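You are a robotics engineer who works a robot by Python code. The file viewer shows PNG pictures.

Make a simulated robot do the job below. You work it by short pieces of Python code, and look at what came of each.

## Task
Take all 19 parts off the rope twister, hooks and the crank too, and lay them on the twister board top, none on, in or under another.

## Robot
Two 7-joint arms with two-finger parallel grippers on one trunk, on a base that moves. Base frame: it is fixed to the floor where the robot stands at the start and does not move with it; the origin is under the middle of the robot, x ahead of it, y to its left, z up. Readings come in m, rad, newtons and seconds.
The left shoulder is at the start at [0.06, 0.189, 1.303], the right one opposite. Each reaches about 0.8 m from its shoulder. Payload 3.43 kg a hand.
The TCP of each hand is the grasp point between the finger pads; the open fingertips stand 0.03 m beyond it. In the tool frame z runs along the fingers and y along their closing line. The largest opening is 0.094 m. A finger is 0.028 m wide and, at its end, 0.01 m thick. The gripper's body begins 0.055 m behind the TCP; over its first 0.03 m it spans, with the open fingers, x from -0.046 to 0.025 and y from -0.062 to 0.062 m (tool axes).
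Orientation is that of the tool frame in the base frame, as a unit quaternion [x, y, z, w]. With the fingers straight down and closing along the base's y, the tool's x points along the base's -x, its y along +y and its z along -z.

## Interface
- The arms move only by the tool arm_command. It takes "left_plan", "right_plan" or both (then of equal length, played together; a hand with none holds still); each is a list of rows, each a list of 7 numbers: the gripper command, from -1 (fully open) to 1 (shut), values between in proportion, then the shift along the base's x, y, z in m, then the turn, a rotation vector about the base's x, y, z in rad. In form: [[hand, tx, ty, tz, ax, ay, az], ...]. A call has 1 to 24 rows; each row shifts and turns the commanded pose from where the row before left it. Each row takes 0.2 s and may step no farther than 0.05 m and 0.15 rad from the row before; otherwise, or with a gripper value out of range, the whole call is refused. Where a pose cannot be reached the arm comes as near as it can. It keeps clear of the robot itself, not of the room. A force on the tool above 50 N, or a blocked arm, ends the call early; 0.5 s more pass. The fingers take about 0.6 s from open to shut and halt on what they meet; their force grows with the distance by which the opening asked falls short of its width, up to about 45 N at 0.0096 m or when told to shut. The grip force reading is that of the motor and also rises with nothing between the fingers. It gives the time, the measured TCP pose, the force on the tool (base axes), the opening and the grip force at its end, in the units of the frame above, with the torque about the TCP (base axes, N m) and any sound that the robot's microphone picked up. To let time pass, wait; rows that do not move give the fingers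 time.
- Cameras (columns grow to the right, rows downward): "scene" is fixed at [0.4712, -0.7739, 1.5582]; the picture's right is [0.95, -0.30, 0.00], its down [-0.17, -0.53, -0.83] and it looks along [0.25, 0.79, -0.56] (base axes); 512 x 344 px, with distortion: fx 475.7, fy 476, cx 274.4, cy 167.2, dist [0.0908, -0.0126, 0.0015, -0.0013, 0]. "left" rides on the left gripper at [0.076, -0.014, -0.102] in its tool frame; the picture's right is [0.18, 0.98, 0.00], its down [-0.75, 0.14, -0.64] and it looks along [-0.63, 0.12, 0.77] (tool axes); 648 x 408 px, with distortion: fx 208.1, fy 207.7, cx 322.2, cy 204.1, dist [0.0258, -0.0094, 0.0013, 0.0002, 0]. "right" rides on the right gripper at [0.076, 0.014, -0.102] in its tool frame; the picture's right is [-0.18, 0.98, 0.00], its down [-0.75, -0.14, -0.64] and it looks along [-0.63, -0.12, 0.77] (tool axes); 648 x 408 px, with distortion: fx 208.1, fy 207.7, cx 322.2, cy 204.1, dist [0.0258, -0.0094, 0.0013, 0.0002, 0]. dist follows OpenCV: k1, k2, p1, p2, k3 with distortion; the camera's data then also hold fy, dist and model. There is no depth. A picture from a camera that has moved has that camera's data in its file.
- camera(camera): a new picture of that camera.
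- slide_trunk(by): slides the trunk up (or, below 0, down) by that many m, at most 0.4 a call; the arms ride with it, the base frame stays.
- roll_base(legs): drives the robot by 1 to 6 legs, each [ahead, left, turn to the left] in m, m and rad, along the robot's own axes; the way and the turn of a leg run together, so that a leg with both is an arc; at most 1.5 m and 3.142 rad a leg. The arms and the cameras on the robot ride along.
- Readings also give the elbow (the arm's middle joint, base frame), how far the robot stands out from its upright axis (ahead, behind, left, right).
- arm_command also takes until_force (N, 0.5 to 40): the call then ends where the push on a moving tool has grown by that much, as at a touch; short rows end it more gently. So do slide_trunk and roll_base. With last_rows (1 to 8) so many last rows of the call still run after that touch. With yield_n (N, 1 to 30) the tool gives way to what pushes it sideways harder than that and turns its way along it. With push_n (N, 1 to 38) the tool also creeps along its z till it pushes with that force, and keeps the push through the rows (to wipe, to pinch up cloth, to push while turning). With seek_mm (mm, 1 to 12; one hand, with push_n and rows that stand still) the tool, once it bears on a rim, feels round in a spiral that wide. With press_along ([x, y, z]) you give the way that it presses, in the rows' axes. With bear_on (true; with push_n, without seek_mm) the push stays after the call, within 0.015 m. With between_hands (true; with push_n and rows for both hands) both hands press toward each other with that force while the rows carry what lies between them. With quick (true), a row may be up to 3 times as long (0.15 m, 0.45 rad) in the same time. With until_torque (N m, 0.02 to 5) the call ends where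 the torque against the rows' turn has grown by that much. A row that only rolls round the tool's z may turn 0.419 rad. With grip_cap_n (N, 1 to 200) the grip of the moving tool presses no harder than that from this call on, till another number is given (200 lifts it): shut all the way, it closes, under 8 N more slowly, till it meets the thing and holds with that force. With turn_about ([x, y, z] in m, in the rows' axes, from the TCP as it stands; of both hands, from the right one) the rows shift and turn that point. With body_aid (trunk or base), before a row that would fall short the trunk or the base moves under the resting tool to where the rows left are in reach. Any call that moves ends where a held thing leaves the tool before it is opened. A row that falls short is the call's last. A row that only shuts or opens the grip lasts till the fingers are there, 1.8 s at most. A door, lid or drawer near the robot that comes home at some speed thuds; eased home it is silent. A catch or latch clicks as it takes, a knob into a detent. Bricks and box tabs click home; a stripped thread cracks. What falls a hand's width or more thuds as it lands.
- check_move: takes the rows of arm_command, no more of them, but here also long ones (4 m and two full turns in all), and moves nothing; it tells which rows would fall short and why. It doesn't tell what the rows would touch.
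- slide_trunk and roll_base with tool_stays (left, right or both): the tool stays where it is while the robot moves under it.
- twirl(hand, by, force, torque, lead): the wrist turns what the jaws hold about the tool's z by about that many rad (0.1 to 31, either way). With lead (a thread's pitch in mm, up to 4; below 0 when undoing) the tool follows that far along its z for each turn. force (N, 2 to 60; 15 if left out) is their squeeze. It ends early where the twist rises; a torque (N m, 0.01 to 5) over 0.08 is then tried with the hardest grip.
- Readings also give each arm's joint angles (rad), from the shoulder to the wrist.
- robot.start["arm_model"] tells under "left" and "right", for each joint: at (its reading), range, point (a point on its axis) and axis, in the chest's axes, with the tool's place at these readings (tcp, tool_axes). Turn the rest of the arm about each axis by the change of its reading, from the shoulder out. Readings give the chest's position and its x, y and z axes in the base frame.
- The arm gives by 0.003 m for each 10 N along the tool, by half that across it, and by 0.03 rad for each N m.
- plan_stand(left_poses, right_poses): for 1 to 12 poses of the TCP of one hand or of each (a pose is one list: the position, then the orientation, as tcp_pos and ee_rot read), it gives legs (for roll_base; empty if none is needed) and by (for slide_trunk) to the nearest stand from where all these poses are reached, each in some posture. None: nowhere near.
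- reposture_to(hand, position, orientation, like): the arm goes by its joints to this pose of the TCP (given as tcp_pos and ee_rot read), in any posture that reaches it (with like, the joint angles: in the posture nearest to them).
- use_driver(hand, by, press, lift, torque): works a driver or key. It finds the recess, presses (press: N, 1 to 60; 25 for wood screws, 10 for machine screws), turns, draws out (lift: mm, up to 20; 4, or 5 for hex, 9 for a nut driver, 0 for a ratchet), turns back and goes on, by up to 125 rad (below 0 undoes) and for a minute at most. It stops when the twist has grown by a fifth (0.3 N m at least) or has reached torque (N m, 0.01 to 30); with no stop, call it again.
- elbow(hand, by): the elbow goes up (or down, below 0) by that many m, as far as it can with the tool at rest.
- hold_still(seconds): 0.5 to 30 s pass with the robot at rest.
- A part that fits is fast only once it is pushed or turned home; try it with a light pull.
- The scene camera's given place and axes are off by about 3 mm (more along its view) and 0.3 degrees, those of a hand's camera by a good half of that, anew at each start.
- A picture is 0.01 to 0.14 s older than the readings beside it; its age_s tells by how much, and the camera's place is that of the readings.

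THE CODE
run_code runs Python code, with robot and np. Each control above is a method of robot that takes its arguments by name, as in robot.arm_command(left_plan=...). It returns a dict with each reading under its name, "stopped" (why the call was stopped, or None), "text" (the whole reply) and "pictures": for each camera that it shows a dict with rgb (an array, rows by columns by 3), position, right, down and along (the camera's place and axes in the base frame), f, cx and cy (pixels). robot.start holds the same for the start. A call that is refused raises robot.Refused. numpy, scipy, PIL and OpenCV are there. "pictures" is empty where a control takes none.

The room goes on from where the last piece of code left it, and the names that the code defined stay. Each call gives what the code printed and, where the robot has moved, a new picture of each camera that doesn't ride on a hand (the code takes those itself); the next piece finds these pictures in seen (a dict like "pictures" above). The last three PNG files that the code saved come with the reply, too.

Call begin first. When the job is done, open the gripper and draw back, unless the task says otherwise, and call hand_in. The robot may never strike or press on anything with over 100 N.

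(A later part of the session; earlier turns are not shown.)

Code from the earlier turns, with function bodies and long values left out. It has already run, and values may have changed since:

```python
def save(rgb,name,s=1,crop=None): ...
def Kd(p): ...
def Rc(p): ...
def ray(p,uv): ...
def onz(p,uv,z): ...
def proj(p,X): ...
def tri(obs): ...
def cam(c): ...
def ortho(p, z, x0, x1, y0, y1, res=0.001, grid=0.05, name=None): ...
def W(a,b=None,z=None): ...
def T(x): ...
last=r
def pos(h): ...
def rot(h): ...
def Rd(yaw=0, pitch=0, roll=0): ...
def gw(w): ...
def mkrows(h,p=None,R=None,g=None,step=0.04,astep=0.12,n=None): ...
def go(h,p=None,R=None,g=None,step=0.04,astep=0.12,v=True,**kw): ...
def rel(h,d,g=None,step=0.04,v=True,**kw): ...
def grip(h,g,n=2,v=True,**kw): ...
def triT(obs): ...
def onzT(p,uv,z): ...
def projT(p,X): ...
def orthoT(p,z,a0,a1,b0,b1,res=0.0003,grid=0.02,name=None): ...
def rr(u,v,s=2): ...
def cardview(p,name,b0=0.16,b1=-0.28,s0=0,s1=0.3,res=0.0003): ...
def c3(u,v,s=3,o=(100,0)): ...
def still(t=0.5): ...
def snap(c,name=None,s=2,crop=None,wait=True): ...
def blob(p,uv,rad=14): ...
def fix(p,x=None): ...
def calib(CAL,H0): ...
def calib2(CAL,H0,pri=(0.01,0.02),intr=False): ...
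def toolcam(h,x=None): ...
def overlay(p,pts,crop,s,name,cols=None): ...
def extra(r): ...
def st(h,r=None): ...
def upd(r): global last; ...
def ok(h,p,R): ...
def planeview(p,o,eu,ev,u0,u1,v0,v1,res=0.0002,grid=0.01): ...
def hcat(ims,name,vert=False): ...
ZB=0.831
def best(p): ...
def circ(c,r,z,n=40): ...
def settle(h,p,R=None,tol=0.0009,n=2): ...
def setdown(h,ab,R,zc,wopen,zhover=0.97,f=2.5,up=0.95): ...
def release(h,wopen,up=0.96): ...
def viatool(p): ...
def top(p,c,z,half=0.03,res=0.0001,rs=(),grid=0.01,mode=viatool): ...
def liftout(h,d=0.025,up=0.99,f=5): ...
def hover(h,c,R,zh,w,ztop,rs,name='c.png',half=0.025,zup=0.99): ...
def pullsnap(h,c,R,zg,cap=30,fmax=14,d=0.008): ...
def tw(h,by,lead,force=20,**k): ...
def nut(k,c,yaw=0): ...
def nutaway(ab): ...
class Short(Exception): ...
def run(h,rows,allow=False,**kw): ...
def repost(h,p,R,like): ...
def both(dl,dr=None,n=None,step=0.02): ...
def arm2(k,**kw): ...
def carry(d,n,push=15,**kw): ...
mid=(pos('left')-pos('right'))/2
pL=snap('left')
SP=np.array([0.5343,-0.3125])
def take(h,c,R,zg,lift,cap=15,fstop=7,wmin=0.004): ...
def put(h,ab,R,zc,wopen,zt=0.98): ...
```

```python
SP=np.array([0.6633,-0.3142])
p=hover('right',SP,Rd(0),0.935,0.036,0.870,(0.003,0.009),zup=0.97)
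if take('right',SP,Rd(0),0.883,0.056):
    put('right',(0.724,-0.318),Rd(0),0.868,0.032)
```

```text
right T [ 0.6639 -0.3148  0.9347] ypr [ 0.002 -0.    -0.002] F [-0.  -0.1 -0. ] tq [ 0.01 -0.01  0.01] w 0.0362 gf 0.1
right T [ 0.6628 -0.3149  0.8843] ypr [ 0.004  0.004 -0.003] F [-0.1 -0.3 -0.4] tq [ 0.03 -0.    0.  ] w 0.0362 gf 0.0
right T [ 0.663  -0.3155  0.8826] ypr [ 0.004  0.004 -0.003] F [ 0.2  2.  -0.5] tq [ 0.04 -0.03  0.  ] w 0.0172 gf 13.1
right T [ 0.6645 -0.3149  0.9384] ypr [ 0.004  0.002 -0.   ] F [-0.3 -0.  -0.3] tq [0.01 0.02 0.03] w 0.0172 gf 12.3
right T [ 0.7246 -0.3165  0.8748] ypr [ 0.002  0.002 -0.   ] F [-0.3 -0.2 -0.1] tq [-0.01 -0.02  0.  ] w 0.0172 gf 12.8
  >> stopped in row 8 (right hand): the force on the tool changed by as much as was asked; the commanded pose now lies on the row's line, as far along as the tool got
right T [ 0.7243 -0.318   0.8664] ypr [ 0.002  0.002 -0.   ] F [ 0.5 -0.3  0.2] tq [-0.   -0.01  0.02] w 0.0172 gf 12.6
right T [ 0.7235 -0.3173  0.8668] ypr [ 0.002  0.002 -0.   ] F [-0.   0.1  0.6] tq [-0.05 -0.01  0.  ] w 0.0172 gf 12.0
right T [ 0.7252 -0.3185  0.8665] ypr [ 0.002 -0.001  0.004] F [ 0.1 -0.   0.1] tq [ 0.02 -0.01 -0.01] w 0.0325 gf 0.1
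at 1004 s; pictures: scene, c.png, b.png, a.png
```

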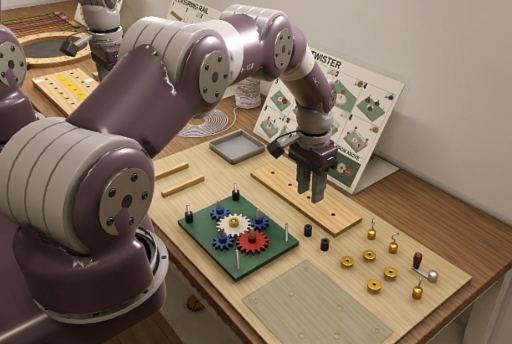

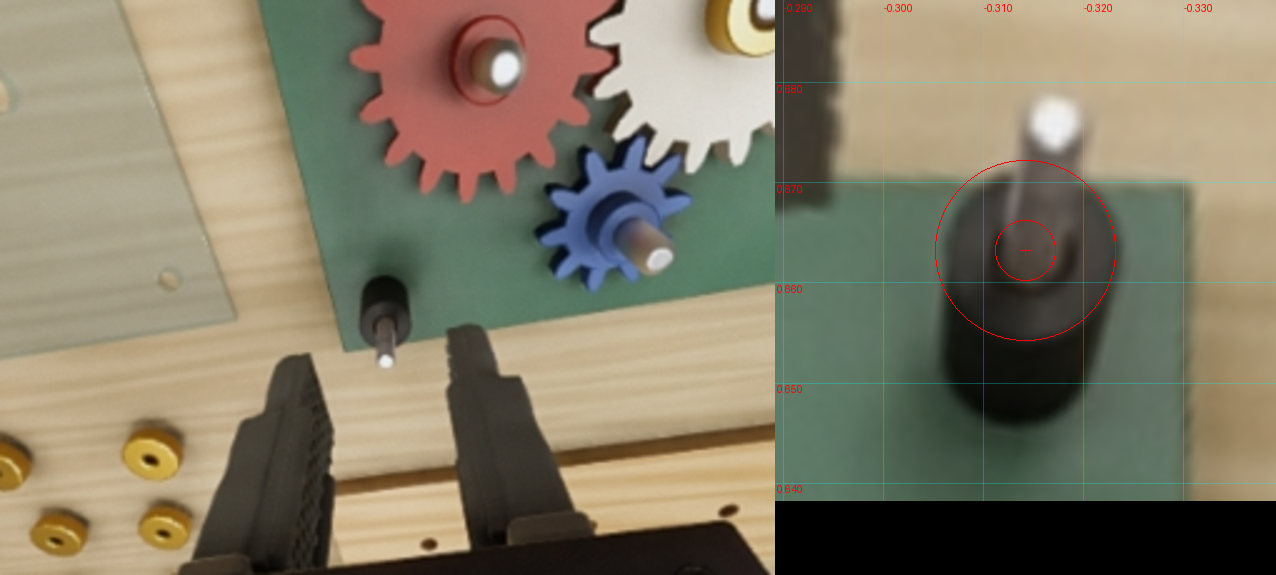

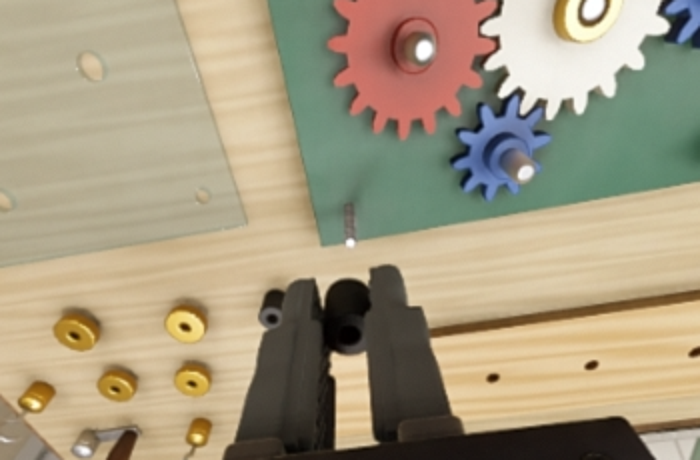

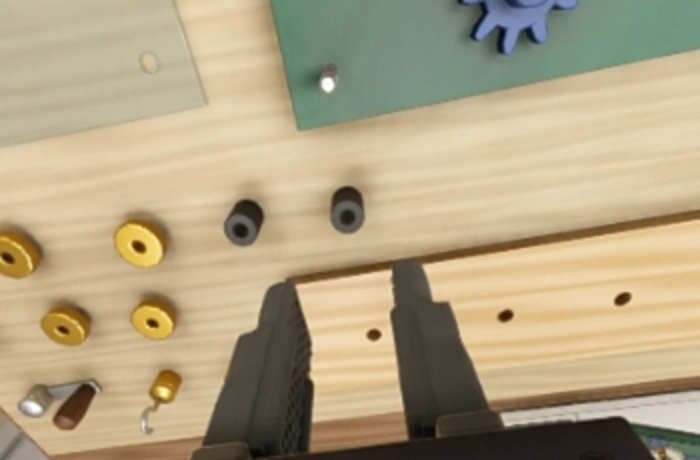

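```python
go('right',[0.60,-0.50,1.10],Rd(0));go('left',[0.52,0.0,1.17],Rd(0))
r=upd(robot.slide_trunk(by=-0.06));extra(r)
r=upd(robot.roll_base(legs=[[0.0,0.34,0.006]]));extra(r);print(r['stopped'],r['robot x, y, heading'],T([*last['robot x, y, heading'][:2],0]))
still();st('left');st('right');print(last['chest position'])
SP=np.array([0.6657,-0.1243])
p=hover('right',SP,Rd(0),0.935,0.036,0.870,(0.003,0.009),zup=0.98);print(last['right_joint angles'])
```

```text
right T [ 0.6003 -0.5016  1.0995] ypr [-0.004  0.005 -0.005] F [-0.4 -1.   0.5] tq [ 0.    0.01 -0.01] w 0.0325 gf 0.1
left T [0.5201 0.0012 1.1702] ypr [-0.001  0.001  0.004] F [ 1.   1.  -0.7] tq [-0.02 -0.01 -0.02] w 0.094 gf 0.0
None [0.1566, 0.0846, 0.389] [0.177  0.0191 0.    ]
left T [0.5177 0.3441 1.1095] ypr [0.006 0.002 0.002] F [ 0.1  0.2 -0.2] tq [-0.03 -0.02  0.  ] w 0.094 gf 0.1
right T [ 0.6023 -0.1577  1.0391] ypr [ 0.001  0.007 -0.005] F [-0.1  0.   0.1] tq [-0.01 -0.03 -0.01] w 0.0325 gf 0.0
[0.1575, 0.086, 1.2444]
right T [ 0.6656 -0.1242  0.9346] ypr [-0.006 -0.004 -0.001] F [-0.1 -0.   0. ] tq [ 0.    0.   -0.03] w 0.0364 gf 0.1
[-0.105, 0.757, 0.576, 1.316, -0.005, 0.49, 0.117]
at 1016 s; pictures: scene, c.png
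```

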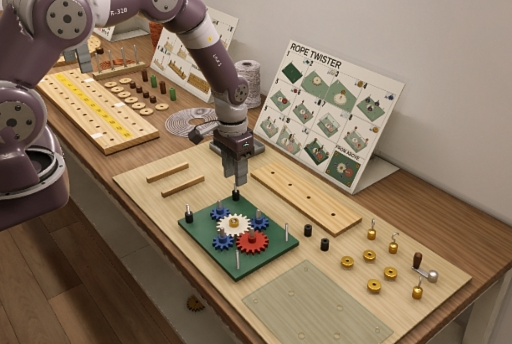

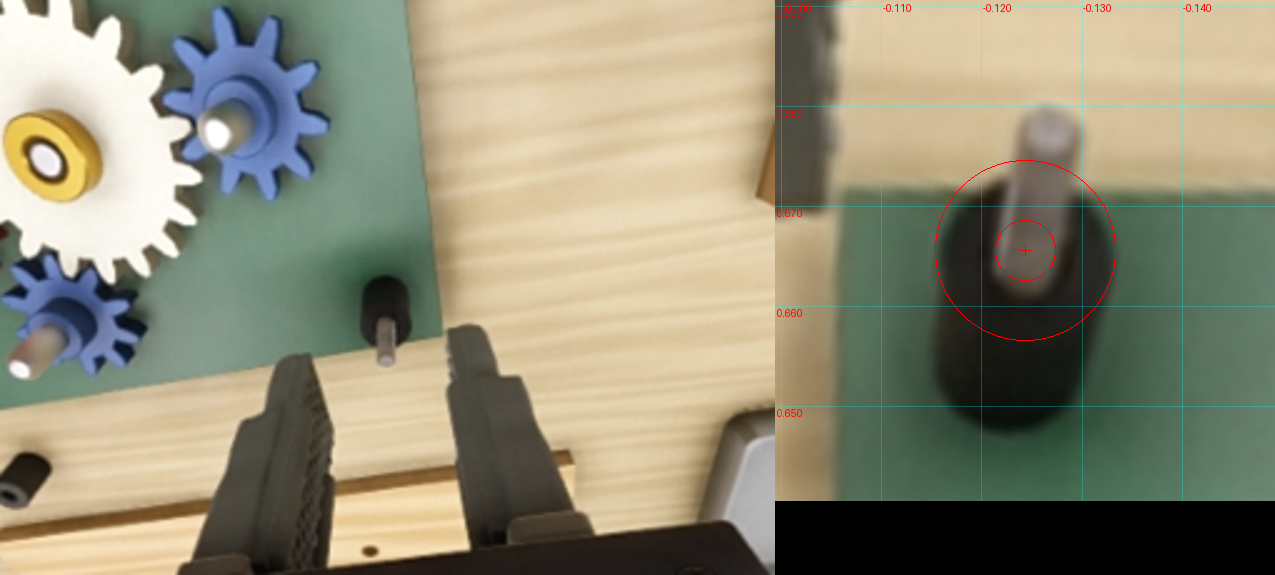

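```python
SP=np.array([0.6650,-0.1243])
if take('right',SP,Rd(0),0.883,0.056):
    put('right',(0.724,-0.262),Rd(0),0.868,0.032)
    SP=np.array([0.5356,-0.1228])
    p=hover('right',SP,Rd(0),0.935,0.036,0.870,(0.003,0.009),zup=0.97);print(last['right_joint angles'])
```

```text
right T [ 0.6654 -0.1234  0.8827] ypr [-0.001 -0.    -0.002] F [-0.  -0.2 -0.4] tq [0.01 0.03 0.03] w 0.0364 gf 0.1
right T [ 0.6666 -0.124   0.8835] ypr [-0.001 -0.002  0.002] F [ 0.1 -0.1  0.3] tq [-0.   -0.03  0.  ] w 0.0175 gf 12.6
right T [ 0.6658 -0.125   0.9393] ypr [-0.001 -0.002  0.002] F [-0.2  0.5  0.1] tq [ 0.01 -0.    0.03] w 0.0175 gf 12.0
right T [ 0.7238 -0.2629  0.876 ] ypr [0.001 0.    0.002] F [-0.2  0.   0.1] tq [-0.01  0.01  0.  ] w 0.0175 gf 12.4
  >> stopped in row 13 (right hand): the force on the tool changed by as much as was asked; the commanded pose now lies on the row's line, as far along as the tool got
right T [ 0.7247 -0.2619  0.869 ] ypr [0.001 0.001 0.004] F [-0.1  0.7  0.5] tq [-0.04  0.01  0.01] w 0.0175 gf 12.2
right T [ 0.7246 -0.262   0.869 ] ypr [0.001 0.001 0.004] F [ 0.1 -0.2 -0.2] tq [-0.02  0.02  0.  ] w 0.0175 gf 12.3
right T [ 0.7246 -0.2615  0.867 ] ypr [ 0.001 -0.008 -0.   ] F [-0.1  0.1 -0.2] tq [-0.04  0.06  0.02] w 0.0324 gf 0.1
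right T [ 0.5366 -0.1231  0.9337] ypr [ 0.001 -0.003 -0.004] F [ 0.1  0.3 -0. ] tq [0.01 0.03 0.  ] w 0.0364 gf 0.0
[-0.152, 0.438, 0.826, 1.744, -0.014, 0.129, 0.169]
at 1048 s; pictures: scene, b.png, a.png, c.png
```

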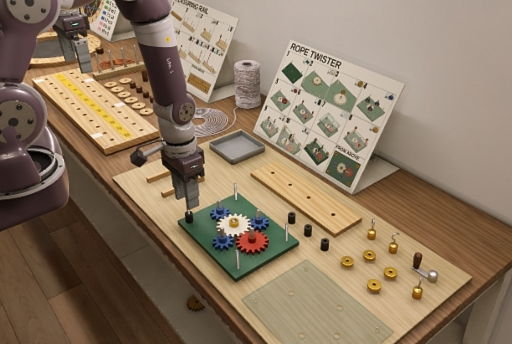

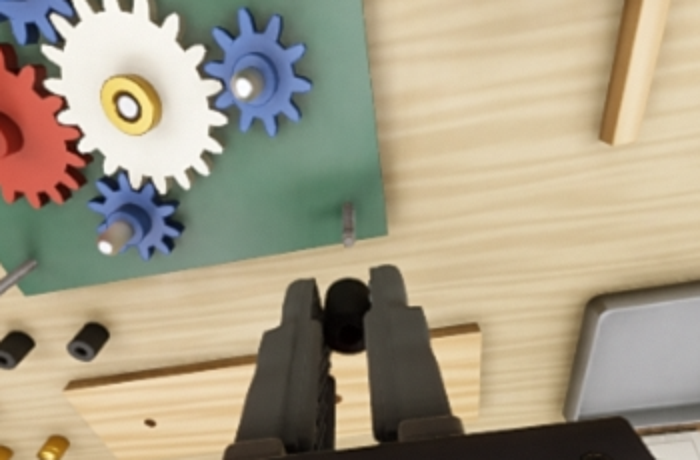

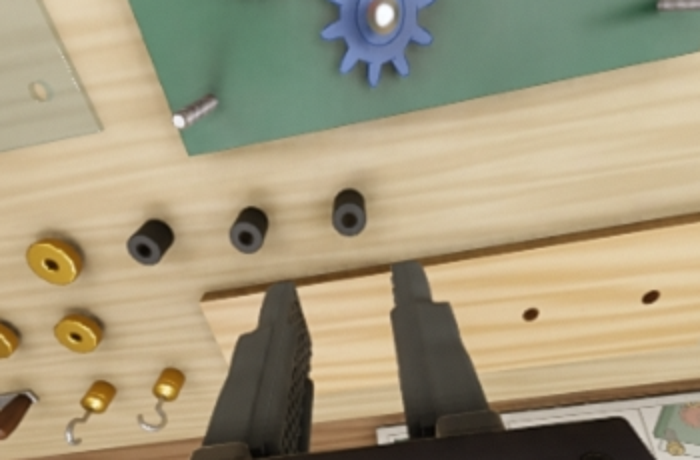

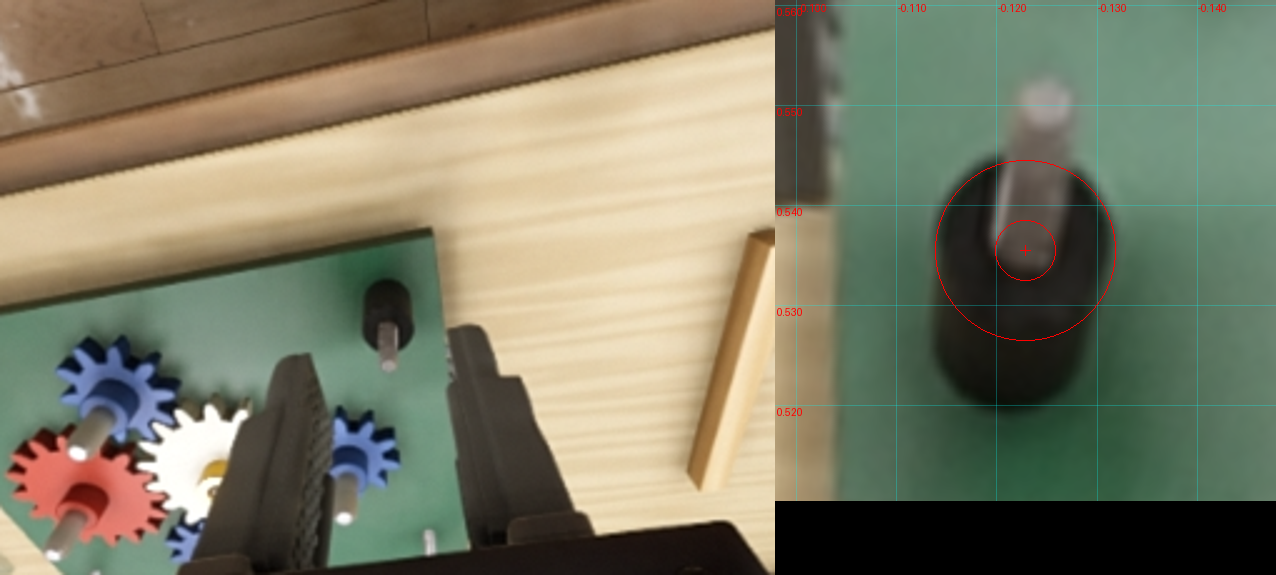

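```python
SP=np.array([0.5358,-0.1226])
if take('right',SP,Rd(0),0.883,0.056):
    print(last['right_joint angles'])
    put('right',(0.724,-0.206),Rd(0),0.868,0.032)
    GP=np.array([0.5987,-0.2758])
    p=hover('right',GP,Rd(0),0.945,0.036,0.895,(0.005,),zup=0.97);print(last['right_joint angles'])
```

```text
right T [ 0.5352 -0.1226  0.8818] ypr [ 0.001 -0.002  0.   ] F [-0.1 -0.4  0.5] tq [-0.01  0.02  0.01] w 0.0364 gf 0.1
right T [ 0.535  -0.123   0.8821] ypr [0.001 0.    0.002] F [-0.3 -0.4 -0. ] tq [-0.02  0.04 -0.03] w 0.0172 gf 12.5
right T [ 0.5354 -0.1212  0.9368] ypr [0.001 0.    0.002] F [-0.1  0.4 -0.1] tq [0.01 0.01 0.01] w 0.0172 gf 12.0
[-0.155, 0.44, 0.805, 1.758, 0.007, 0.14, 0.15]
right T [ 0.7232 -0.205   0.8749] ypr [ 0.001 -0.004 -0.007] F [ 0.2  0.1 -0.2] tq [ 0.    0.   -0.01] w 0.0172 gf 13.0
  >> stopped in row 11 (right hand): the force on the tool changed by as much as was asked; the commanded pose now lies on the row's line, as far along as the tool got
right T [ 0.7229 -0.2059  0.8675] ypr [ 0.001 -0.002 -0.008] F [-0.5 -0.1  0.8] tq [-0.02 -0.01 -0.02] w 0.0172 gf 13.1
right T [ 0.7228 -0.2059  0.8675] ypr [ 0.001 -0.004 -0.007] F [-0.1  0.2 -0. ] tq [-0.   -0.01 -0.01] w 0.0172 gf 12.1
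right T [ 0.7235 -0.2056  0.8676] ypr [ 0.001 -0.003 -0.006] F [0.1 0.2 0.2] tq [-0.04  0.03 -0.04] w 0.0324 gf 0.1
right T [ 0.599  -0.2761  0.9451] ypr [-0.001  0.002 -0.   ] F [ 0.1 -0.2 -0. ] tq [ 0.01 -0.02 -0.03] w 0.0363 gf 0.0
[0.29, 0.588, 0.667, 1.531, 0.01, 0.356, -0.298]
at 1079 s; pictures: scene, b.png, a.png, c.png
```

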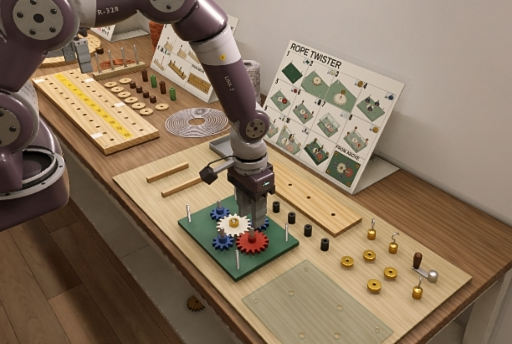

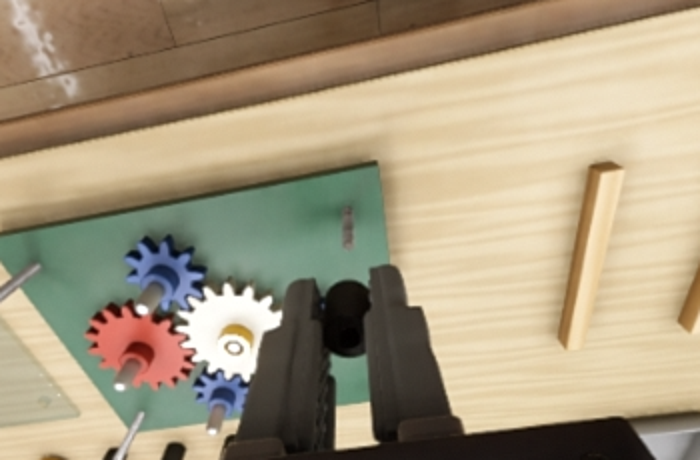

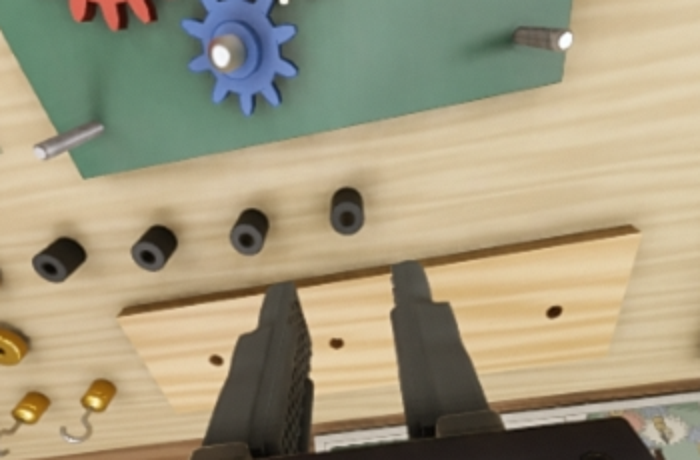

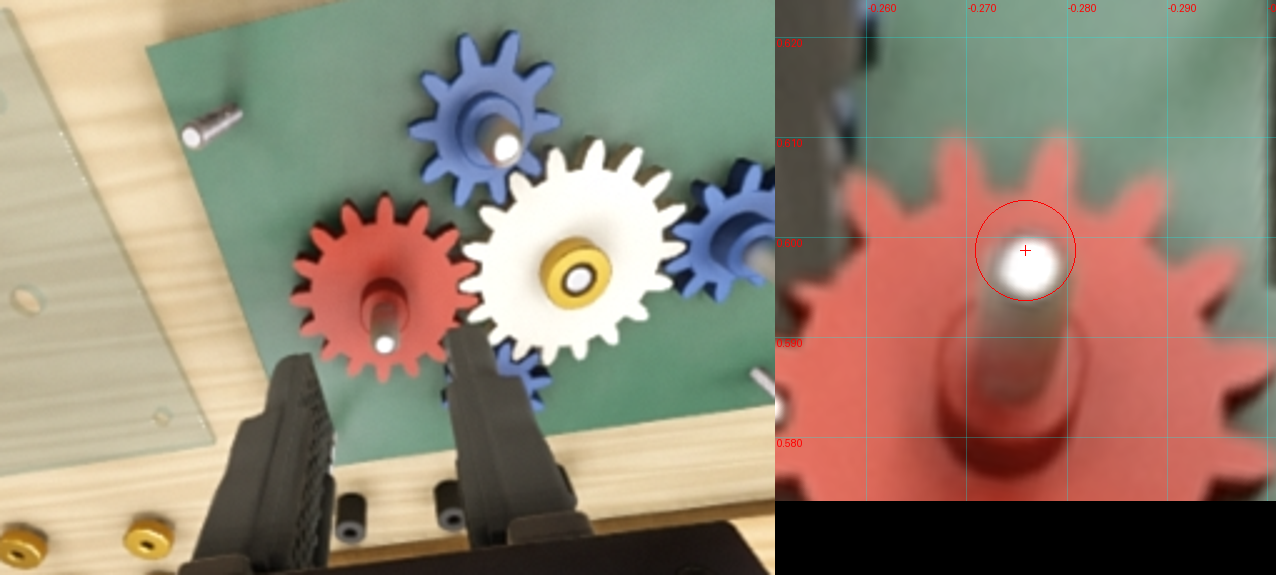

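```python
if take('right',GP,Rd(0),0.902,0.03,cap=20):
    go('right',[*GP,0.99],v=False)
    go('right',[0.63,-0.045,0.99],Rd(0))
    p=snap('right','a.png',2,(150,20,500,250));s=snap('scene');u=projT(s,[0.63,-0.045,0.95]);save(s['rgb'],'b.png',10,(int(u[0])-40,int(u[1])-35,int(u[0])+40,int(u[1])+35))
```

```text
right T [ 0.5984 -0.277   0.9029] ypr [0.002 0.003 0.004] F [-0.3 -0.2  0.5] tq [0.02 0.02 0.01] w 0.0363 gf 0.1
right T [ 0.5981 -0.2766  0.9029] ypr [-0.001  0.     0.002] F [ 0.9 -0.6  2.1] tq [-0.   -0.05 -0.02] w 0.0088 gf 25.8
right T [ 0.5981 -0.2757  0.9314] ypr [-0.001 -0.002  0.002] F [ 0.1 -0.2 -0.8] tq [0.02 0.02 0.04] w 0.0088 gf 26.0
right T [ 0.6303 -0.0417  0.9913] ypr [-0.001 -0.005  0.005] F [-0.  -0.6 -0.2] tq [ 0.02  0.01 -0.01] w 0.0088 gf 25.8
at 1094 s; pictures: scene, a.png, b.png
```

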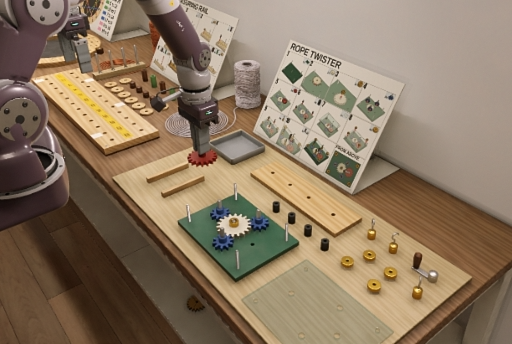

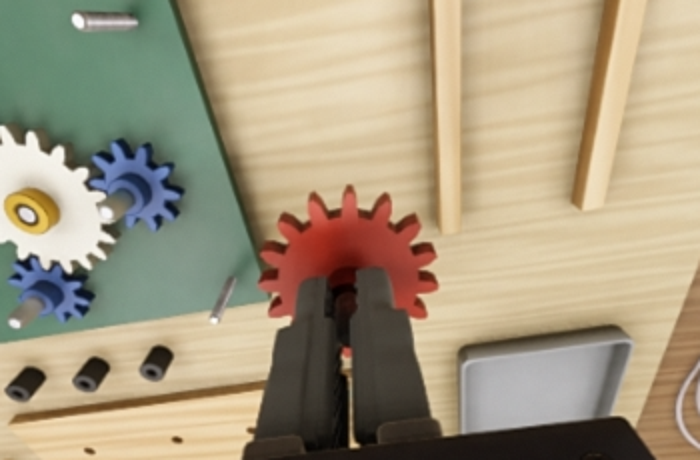

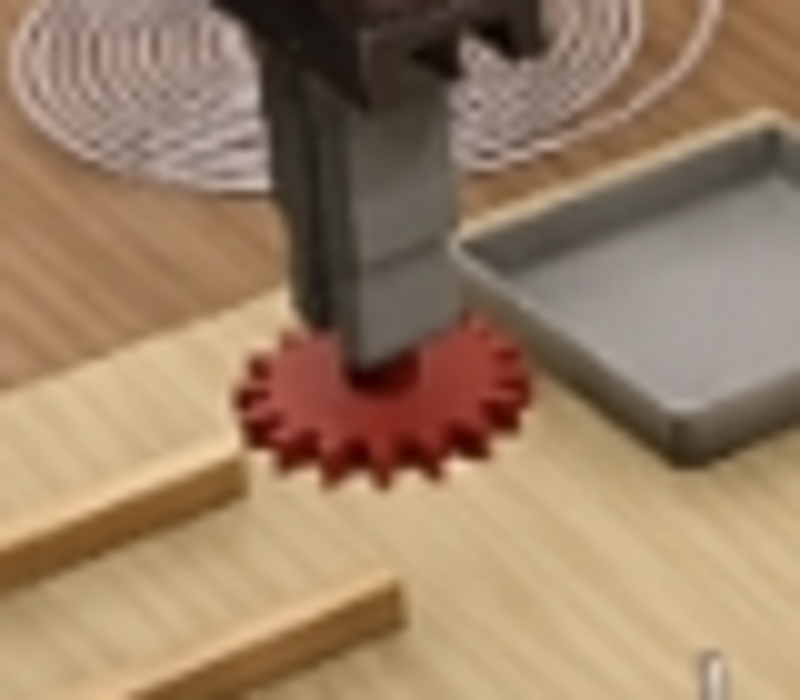

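```python
go('right',[0.625,-0.046,0.92],Rd(0),v=False,step=0.02);go('right',[0.625,-0.046,0.905],Rd(0),v=False,step=0.005,until_force=3)
r=go('right',[0.625,-0.046,0.883],step=0.001,until_force=2.5);still();st('right')
p=snap('right','a.png',2,(150,20,500,250));s=snap('scene');u=projT(s,[0.625,-0.045,0.85]);save(s['rgb'],'b.png',10,(int(u[0])-40,int(u[1])-35,int(u[0])+40,int(u[1])+35))
```

```text
>> stopped in row 11 (right hand): the force on the tool changed by as much as was asked; the commanded pose now lies on the row's line, as far along as the tool got
right T [ 0.6248 -0.0468  0.8965] ypr [0.001 0.002 0.002] F [-0.1 -0.2 -0.1] tq [-0.02 -0.05  0.02] w 0.0088 gf 25.6
right T [ 0.6247 -0.0465  0.8963] ypr [0.001 0.002 0.002] F [ 0.2 -0.2 -0.4] tq [ 0.04  0.01 -0.02] w 0.0088 gf 25.6
at 1101 s; pictures: scene, a.png, b.png
```

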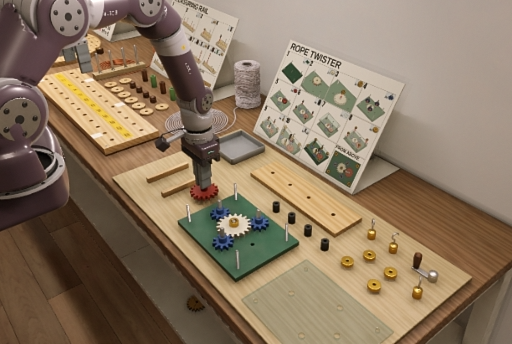

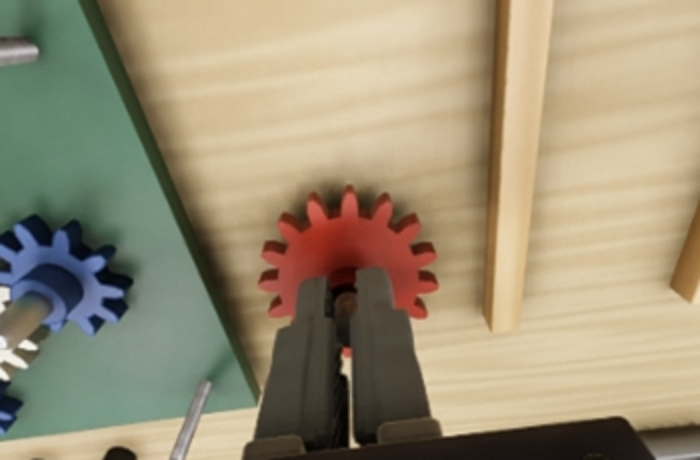

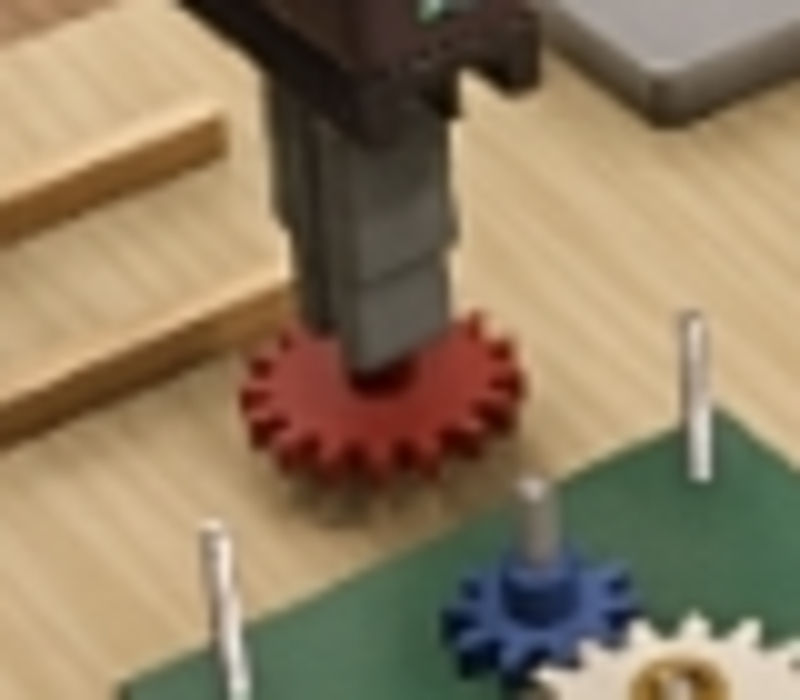

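```python
def leandown(h,ab,L,th,wopen=0.03,yaw=0):
    # L: TCP height above the stub's tip; th: resting lean
    d=np.array([np.cos(yaw),np.sin(yaw)]);q=np.array([*(np.array(ab)-d*L*np.sin(th)),ZB+L*np.cos(th)+0.0035*np.sin(abs(th))])
    R=Rd(yaw,th)
    go(h,q+[0,0,0.012],R,step=0.01,astep=0.06,v=False);still();st(h)
    r=go(h,q+[0,0,-0.004],step=0.001,until_force=2.5,v=False);still();st(h);print('expected',q)
    assert r['stopped']
    w=last[h+'_grip_width']
    grip(h,gw(w+0.004),n=4,v=False);grip(h,gw(wopen),n=2,v=False);still(1.0);st(h)
    ax=T(R.apply([0,0,-1]))
    rel(h,ax*0.035,step=0.01,v=False);q=T(pos(h));go(h,[q[0],q[1],0.98],v=False);go(h,[*ab,0.98],Rd(yaw),v=False)
rel('right',[0,0,0.015],v=False,step=0.008)
leandown('right',(0.628,-0.046),0.065,0.28)
p=snap('right','a.png',2,(150,20,500,250));s=snap('scene');u=projT(s,[0.625,-0.045,0.85]);save(s['rgb'],'b.png',10,(int(u[0])-40,int(u[1])-35,int(u[0])+40,int(u[1])+35))
```

```text
right T [ 0.6109 -0.0434  0.9043] ypr [-0.    -0.005 -0.283] F [-0.1 -0.  -0.7] tq [-0.04  0.06  0.  ] w 0.0088 gf 25.1
  >> stopped in row 14 (right hand): the force on the tool changed by as much as was asked; the commanded pose now lies on the row's line, as far along as the tool got
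right T [ 0.6105 -0.0465  0.8961] ypr [-0.    -0.005 -0.283] F [ 0.   0.4 -0.3] tq [0.01 0.03 0.03] w 0.0088 gf 26.0
expected [ 0.61   -0.046   0.8944]
right T [ 0.6115 -0.0461  0.8956] ypr [-0.    -0.004 -0.279] F [ 0.2  0.  -0.2] tq [-0.01  0.01  0.02] w 0.0297 gf 0.0
at 1114 s; pictures: scene, a.png, b.png
```

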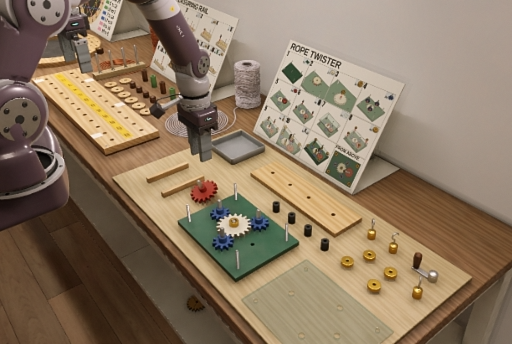

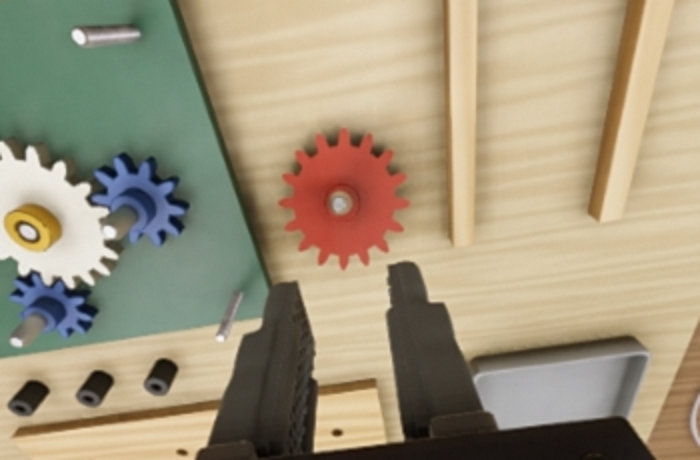

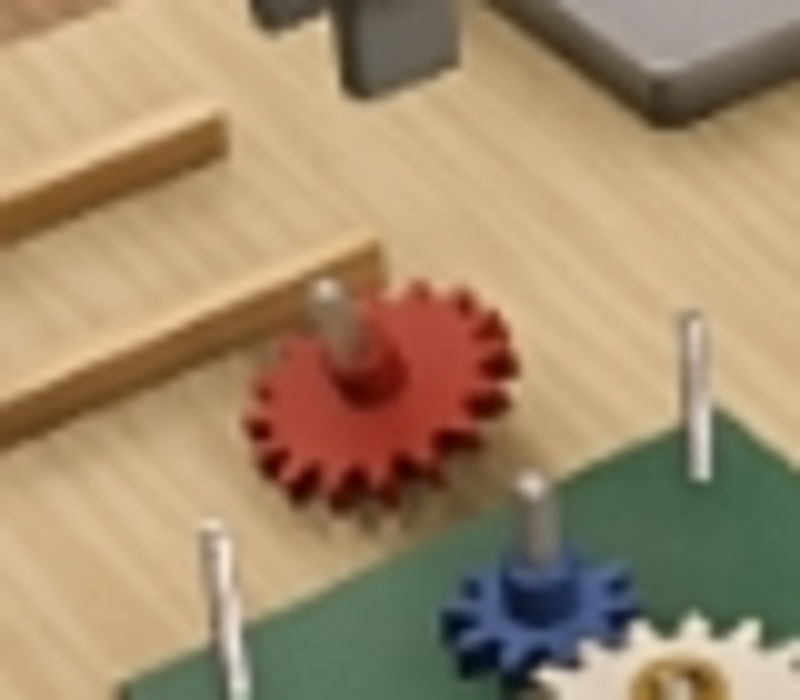

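```python
print(ok('right',[0.69,0.095,0.97],Rd(0,0.2)),ok('right',[0.685,0.095,0.89],Rd(0,0.45)),ok('right',[0.69,0.095,0.98],Rd(0,0)))
GP=np.array([0.6004,-0.1523])
p=hover('right',GP,Rd(0),0.945,0.030,0.892,(0.005,),zup=0.97)
```

```text
True True True
right T [ 0.6    -0.1521  0.9442] ypr [ 0.001  0.002 -0.   ] F [-0.1 -0.2 -0.2] tq [ 0.   -0.02 -0.01] w 0.0297 gf 0.1
at 1119 s; pictures: scene, c.png
```

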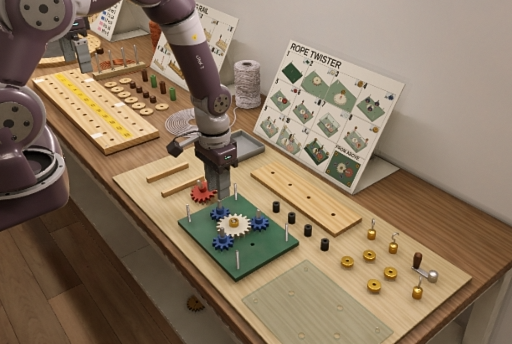

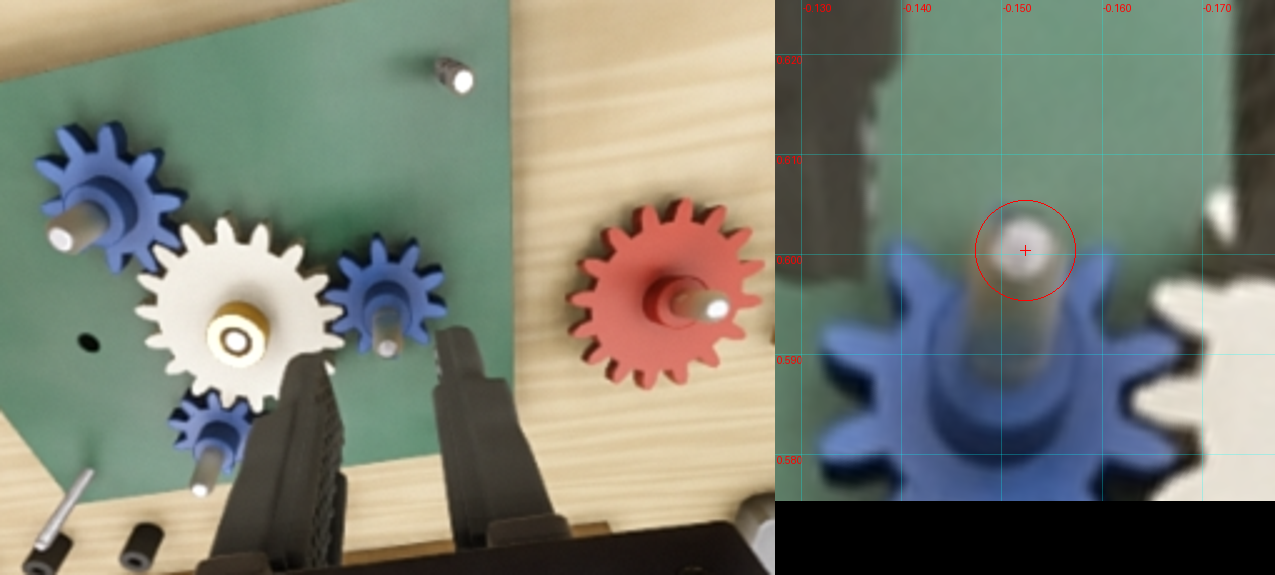

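```python
def planet(c,ab):
    if not take('right',c,Rd(0),0.902,0.03,cap=20): return False
    go('right',[*c,0.99],v=False)
    snap('right','b.png',2,(150,20,500,250))
    go('right',[ab[0]-0.025,ab[1],0.99],Rd(0,0.2),v=False)
    go('right',[ab[0]-0.028,ab[1],0.93],Rd(0,0.44),v=False,step=0.02)
    leandown('right',ab,0.065,0.44)
    snap('right','a.png',2,(150,20,500,250));return True
if planet(GP,(0.714,0.095)):
    GP=np.array([0.6465,-0.2372])
    p=hover('right',GP,Rd(0),0.945,0.030,0.892,(0.005,),zup=0.97)
```

```text
right T [ 0.6015 -0.1526  0.9033] ypr [0.002 0.001 0.006] F [ 0.1 -0.1  0.1] tq [-0.    0.02  0.  ] w 0.0297 gf 0.0
right T [ 0.6014 -0.1525  0.9033] ypr [0.002 0.003 0.004] F [1.1 0.2 1.9] tq [0.   0.   0.02] w 0.0086 gf 21.6
right T [ 0.6004 -0.1532  0.9326] ypr [0.002 0.005 0.005] F [-0.1  0.2 -0.2] tq [-0.04 -0.05 -0.03] w 0.0086 gf 20.9
right T [0.6866 0.0964 0.9048] ypr [-0.003 -0.003 -0.445] F [ 0.1 -0.  -0.7] tq [ 0.02 -0.01  0.02] w 0.0086 gf 21.5
  >> stopped in row 15 (right hand): the force on the tool changed by as much as was asked; the commanded pose now lies on the row's line, as far along as the tool got
right T [0.6868 0.0939 0.892 ] ypr [-0.002  0.001 -0.446] F [ 0.  -0.3 -0.1] tq [-0.02 -0.03  0.01] w 0.0086 gf 21.3
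expected [0.6863 0.095  0.8913]
right T [0.6854 0.0932 0.8917] ypr [-0.003 -0.002 -0.444] F [ 0.2 -0.2 -0.1] tq [-0.01  0.02 -0.02] w 0.0297 gf 0.1
right T [ 0.6457 -0.2365  0.9457] ypr [ 0.002 -0.001 -0.004] F [-0.1 -0.   0. ] tq [ 0.02  0.01 -0.01] w 0.0297 gf 0.0
at 1153 s; pictures: scene, b.png, a.png, c.png
```

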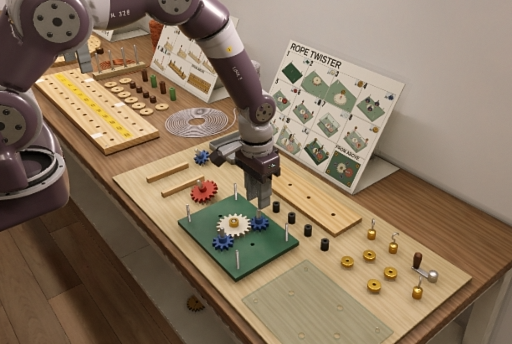

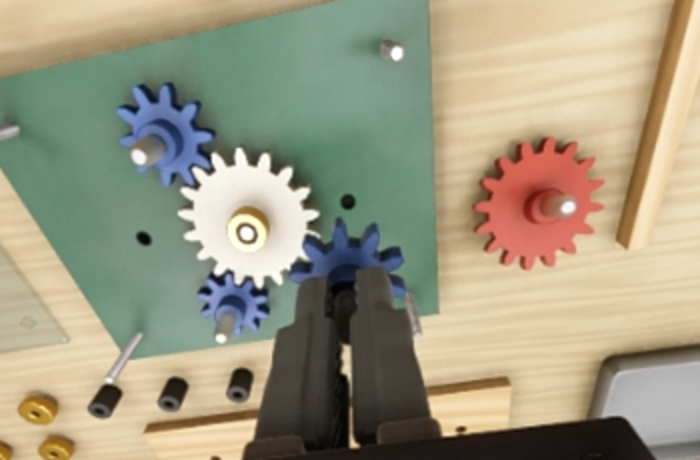

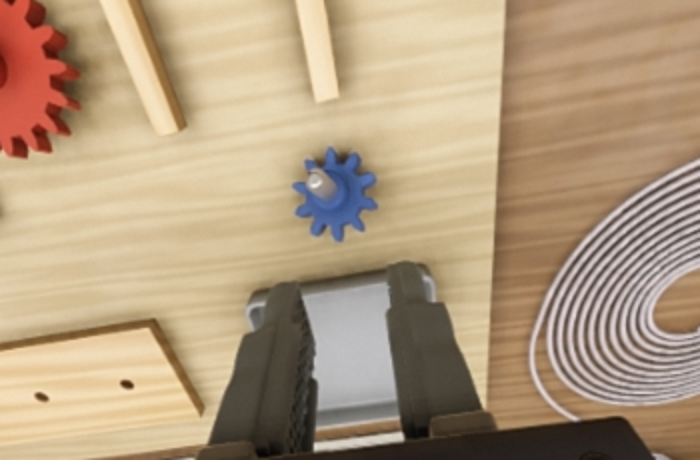

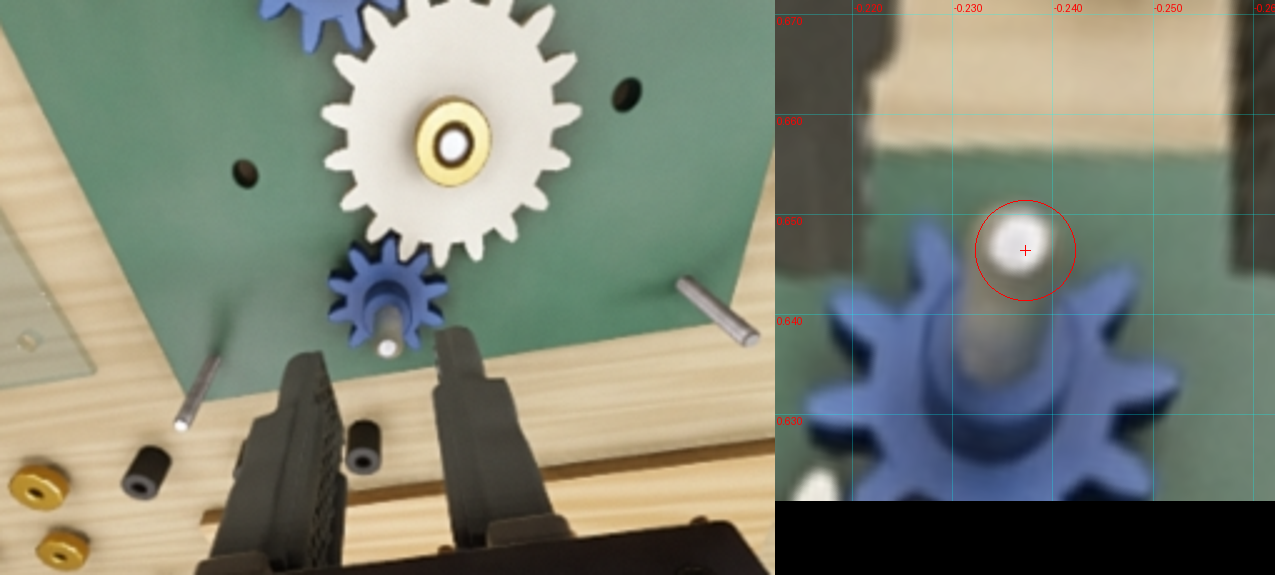

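```python
GP=np.array([0.6470,-0.2366])
if planet(GP,(0.716,0.015)):
    GP=np.array([0.5508,-0.2362])
    p=hover('right',GP,Rd(0),0.945,0.030,0.892,(0.005,),zup=0.97)
```

```text
right T [ 0.6467 -0.2378  0.9032] ypr [ 0.002 -0.    -0.002] F [ 0.   0.1 -0.1] tq [ 0.03 -0.02 -0.01] w 0.0297 gf 0.1
right T [ 0.6462 -0.2381  0.9029] ypr [0.004 0.005 0.003] F [ 0.1  1.  -0. ] tq [ 0.03  0.02 -0.01] w 0.0086 gf 22.9
right T [ 0.6463 -0.2377  0.9317] ypr [0.004 0.003 0.004] F [ 0.3  0.1 -0.4] tq [0.01 0.01 0.02] w 0.0086 gf 21.8
right T [0.6887 0.0143 0.9033] ypr [-0.     0.002 -0.44 ] F [ 0.1  0.2 -0.4] tq [ 0.01 -0.04 -0.02] w 0.0086 gf 22.3
  >> stopped in row 15 (right hand): the force on the tool changed by as much as was asked; the commanded pose now lies on the row's line, as far along as the tool got
right T [0.6891 0.0156 0.8918] ypr [-0.     0.002 -0.44 ] F [-0.2 -0.5  0.2] tq [-0.04 -0.01 -0.01] w 0.0086 gf 22.5
expected [0.6883 0.015  0.8913]
right T [0.6898 0.0158 0.892 ] ypr [-0.001 -0.001 -0.435] F [-0.   0.3  0.2] tq [-0.02 -0.01 -0.01] w 0.03 gf 0.0
right T [ 0.5503 -0.237   0.9464] ypr [-0.001 -0.004  0.003] F [-0.2 -0.  -0.3] tq [0.03 0.04 0.01] w 0.03 gf 0.1
at 1185 s; pictures: scene, b.png, a.png, c.png
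```

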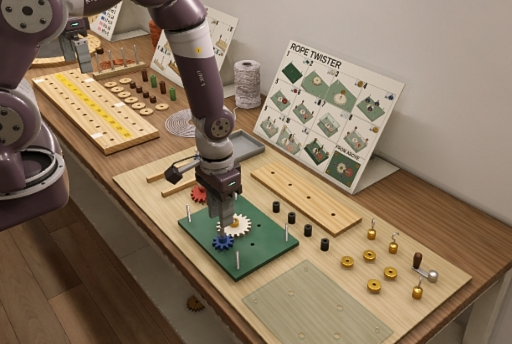

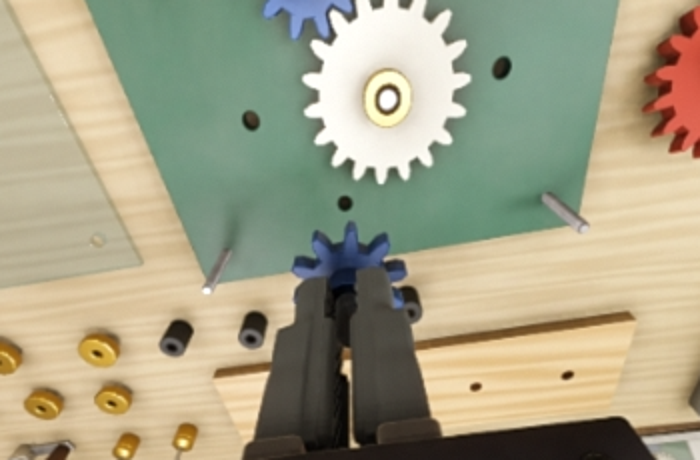

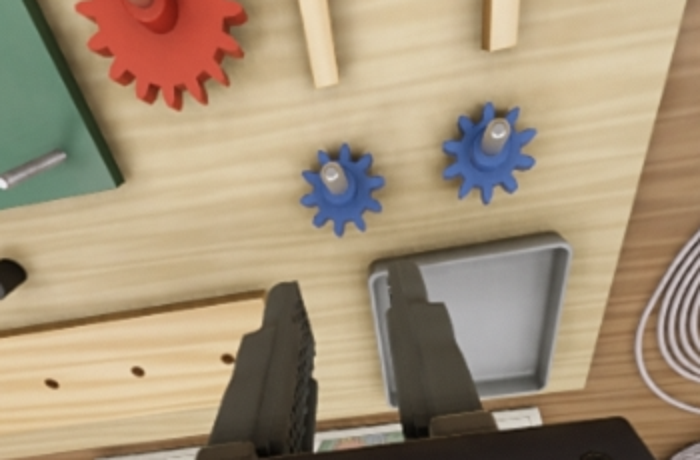

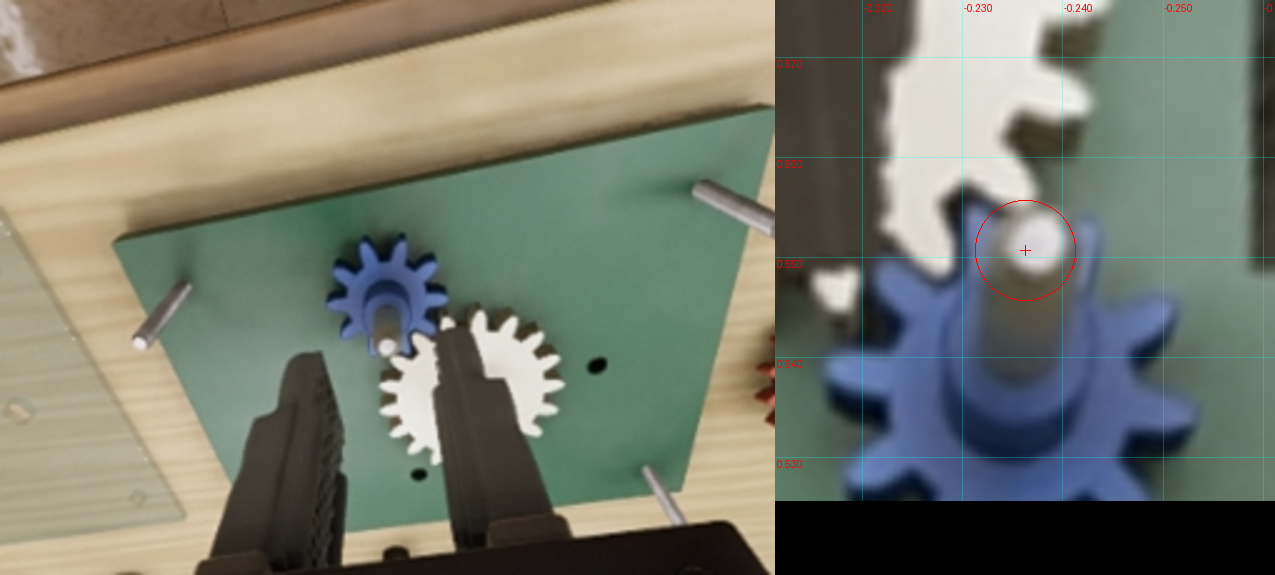

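```python
GP=np.array([0.5512,-0.2367])
if planet(GP,(0.721,-0.062)):
    CP=np.array([0.6000,-0.2085])
    p=hover('right',CP,Rd(0),0.925,0.036,0.868,(0.005,0.011),zup=0.97)
```

```text
right T [ 0.5523 -0.2365  0.9021] ypr [ 0.006  0.006 -0.001] F [ 0.   0.2 -0.1] tq [0.04 0.04 0.01] w 0.03 gf 0.0
right T [ 0.5525 -0.2361  0.9022] ypr [ 0.004  0.002 -0.   ] F [-0.5  1.7 -0.5] tq [ 0.11  0.01 -0.03] w 0.0087 gf 22.3
right T [ 0.5525 -0.2377  0.9313] ypr [ 0.004 -0.    -0.002] F [ 0.4 -0.2 -0.2] tq [-0.01  0.01 -0.02] w 0.0087 gf 22.0
right T [ 0.6935 -0.0628  0.9018] ypr [-0.002  0.003 -0.438] F [ 0.2  0.4 -0.4] tq [-0.02  0.01  0.03] w 0.0087 gf 22.8
  >> stopped in row 11 (right hand): the force on the tool changed by as much as was asked; the commanded pose now lies on the row's line, as far along as the tool got
right T [ 0.6943 -0.0621  0.8927] ypr [-0.002  0.003 -0.438] F [ 0.2  0.  -0.4] tq [0.02 0.01 0.01] w 0.0087 gf 22.3
expected [ 0.6933 -0.062   0.8913]
right T [ 0.6942 -0.0618  0.893 ] ypr [-0.004  0.004 -0.434] F [-0. -0. -0.] tq [ 0.03 -0.    0.01] w 0.0297 gf 0.0
right T [ 0.6005 -0.209   0.9236] ypr [ 0.002 -0.005 -0.003] F [ 0.1 -0.  -0.3] tq [0. 0. 0.] w 0.0355 gf 0.0
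at 1218 s; pictures: scene, b.png, a.png, c.png
```

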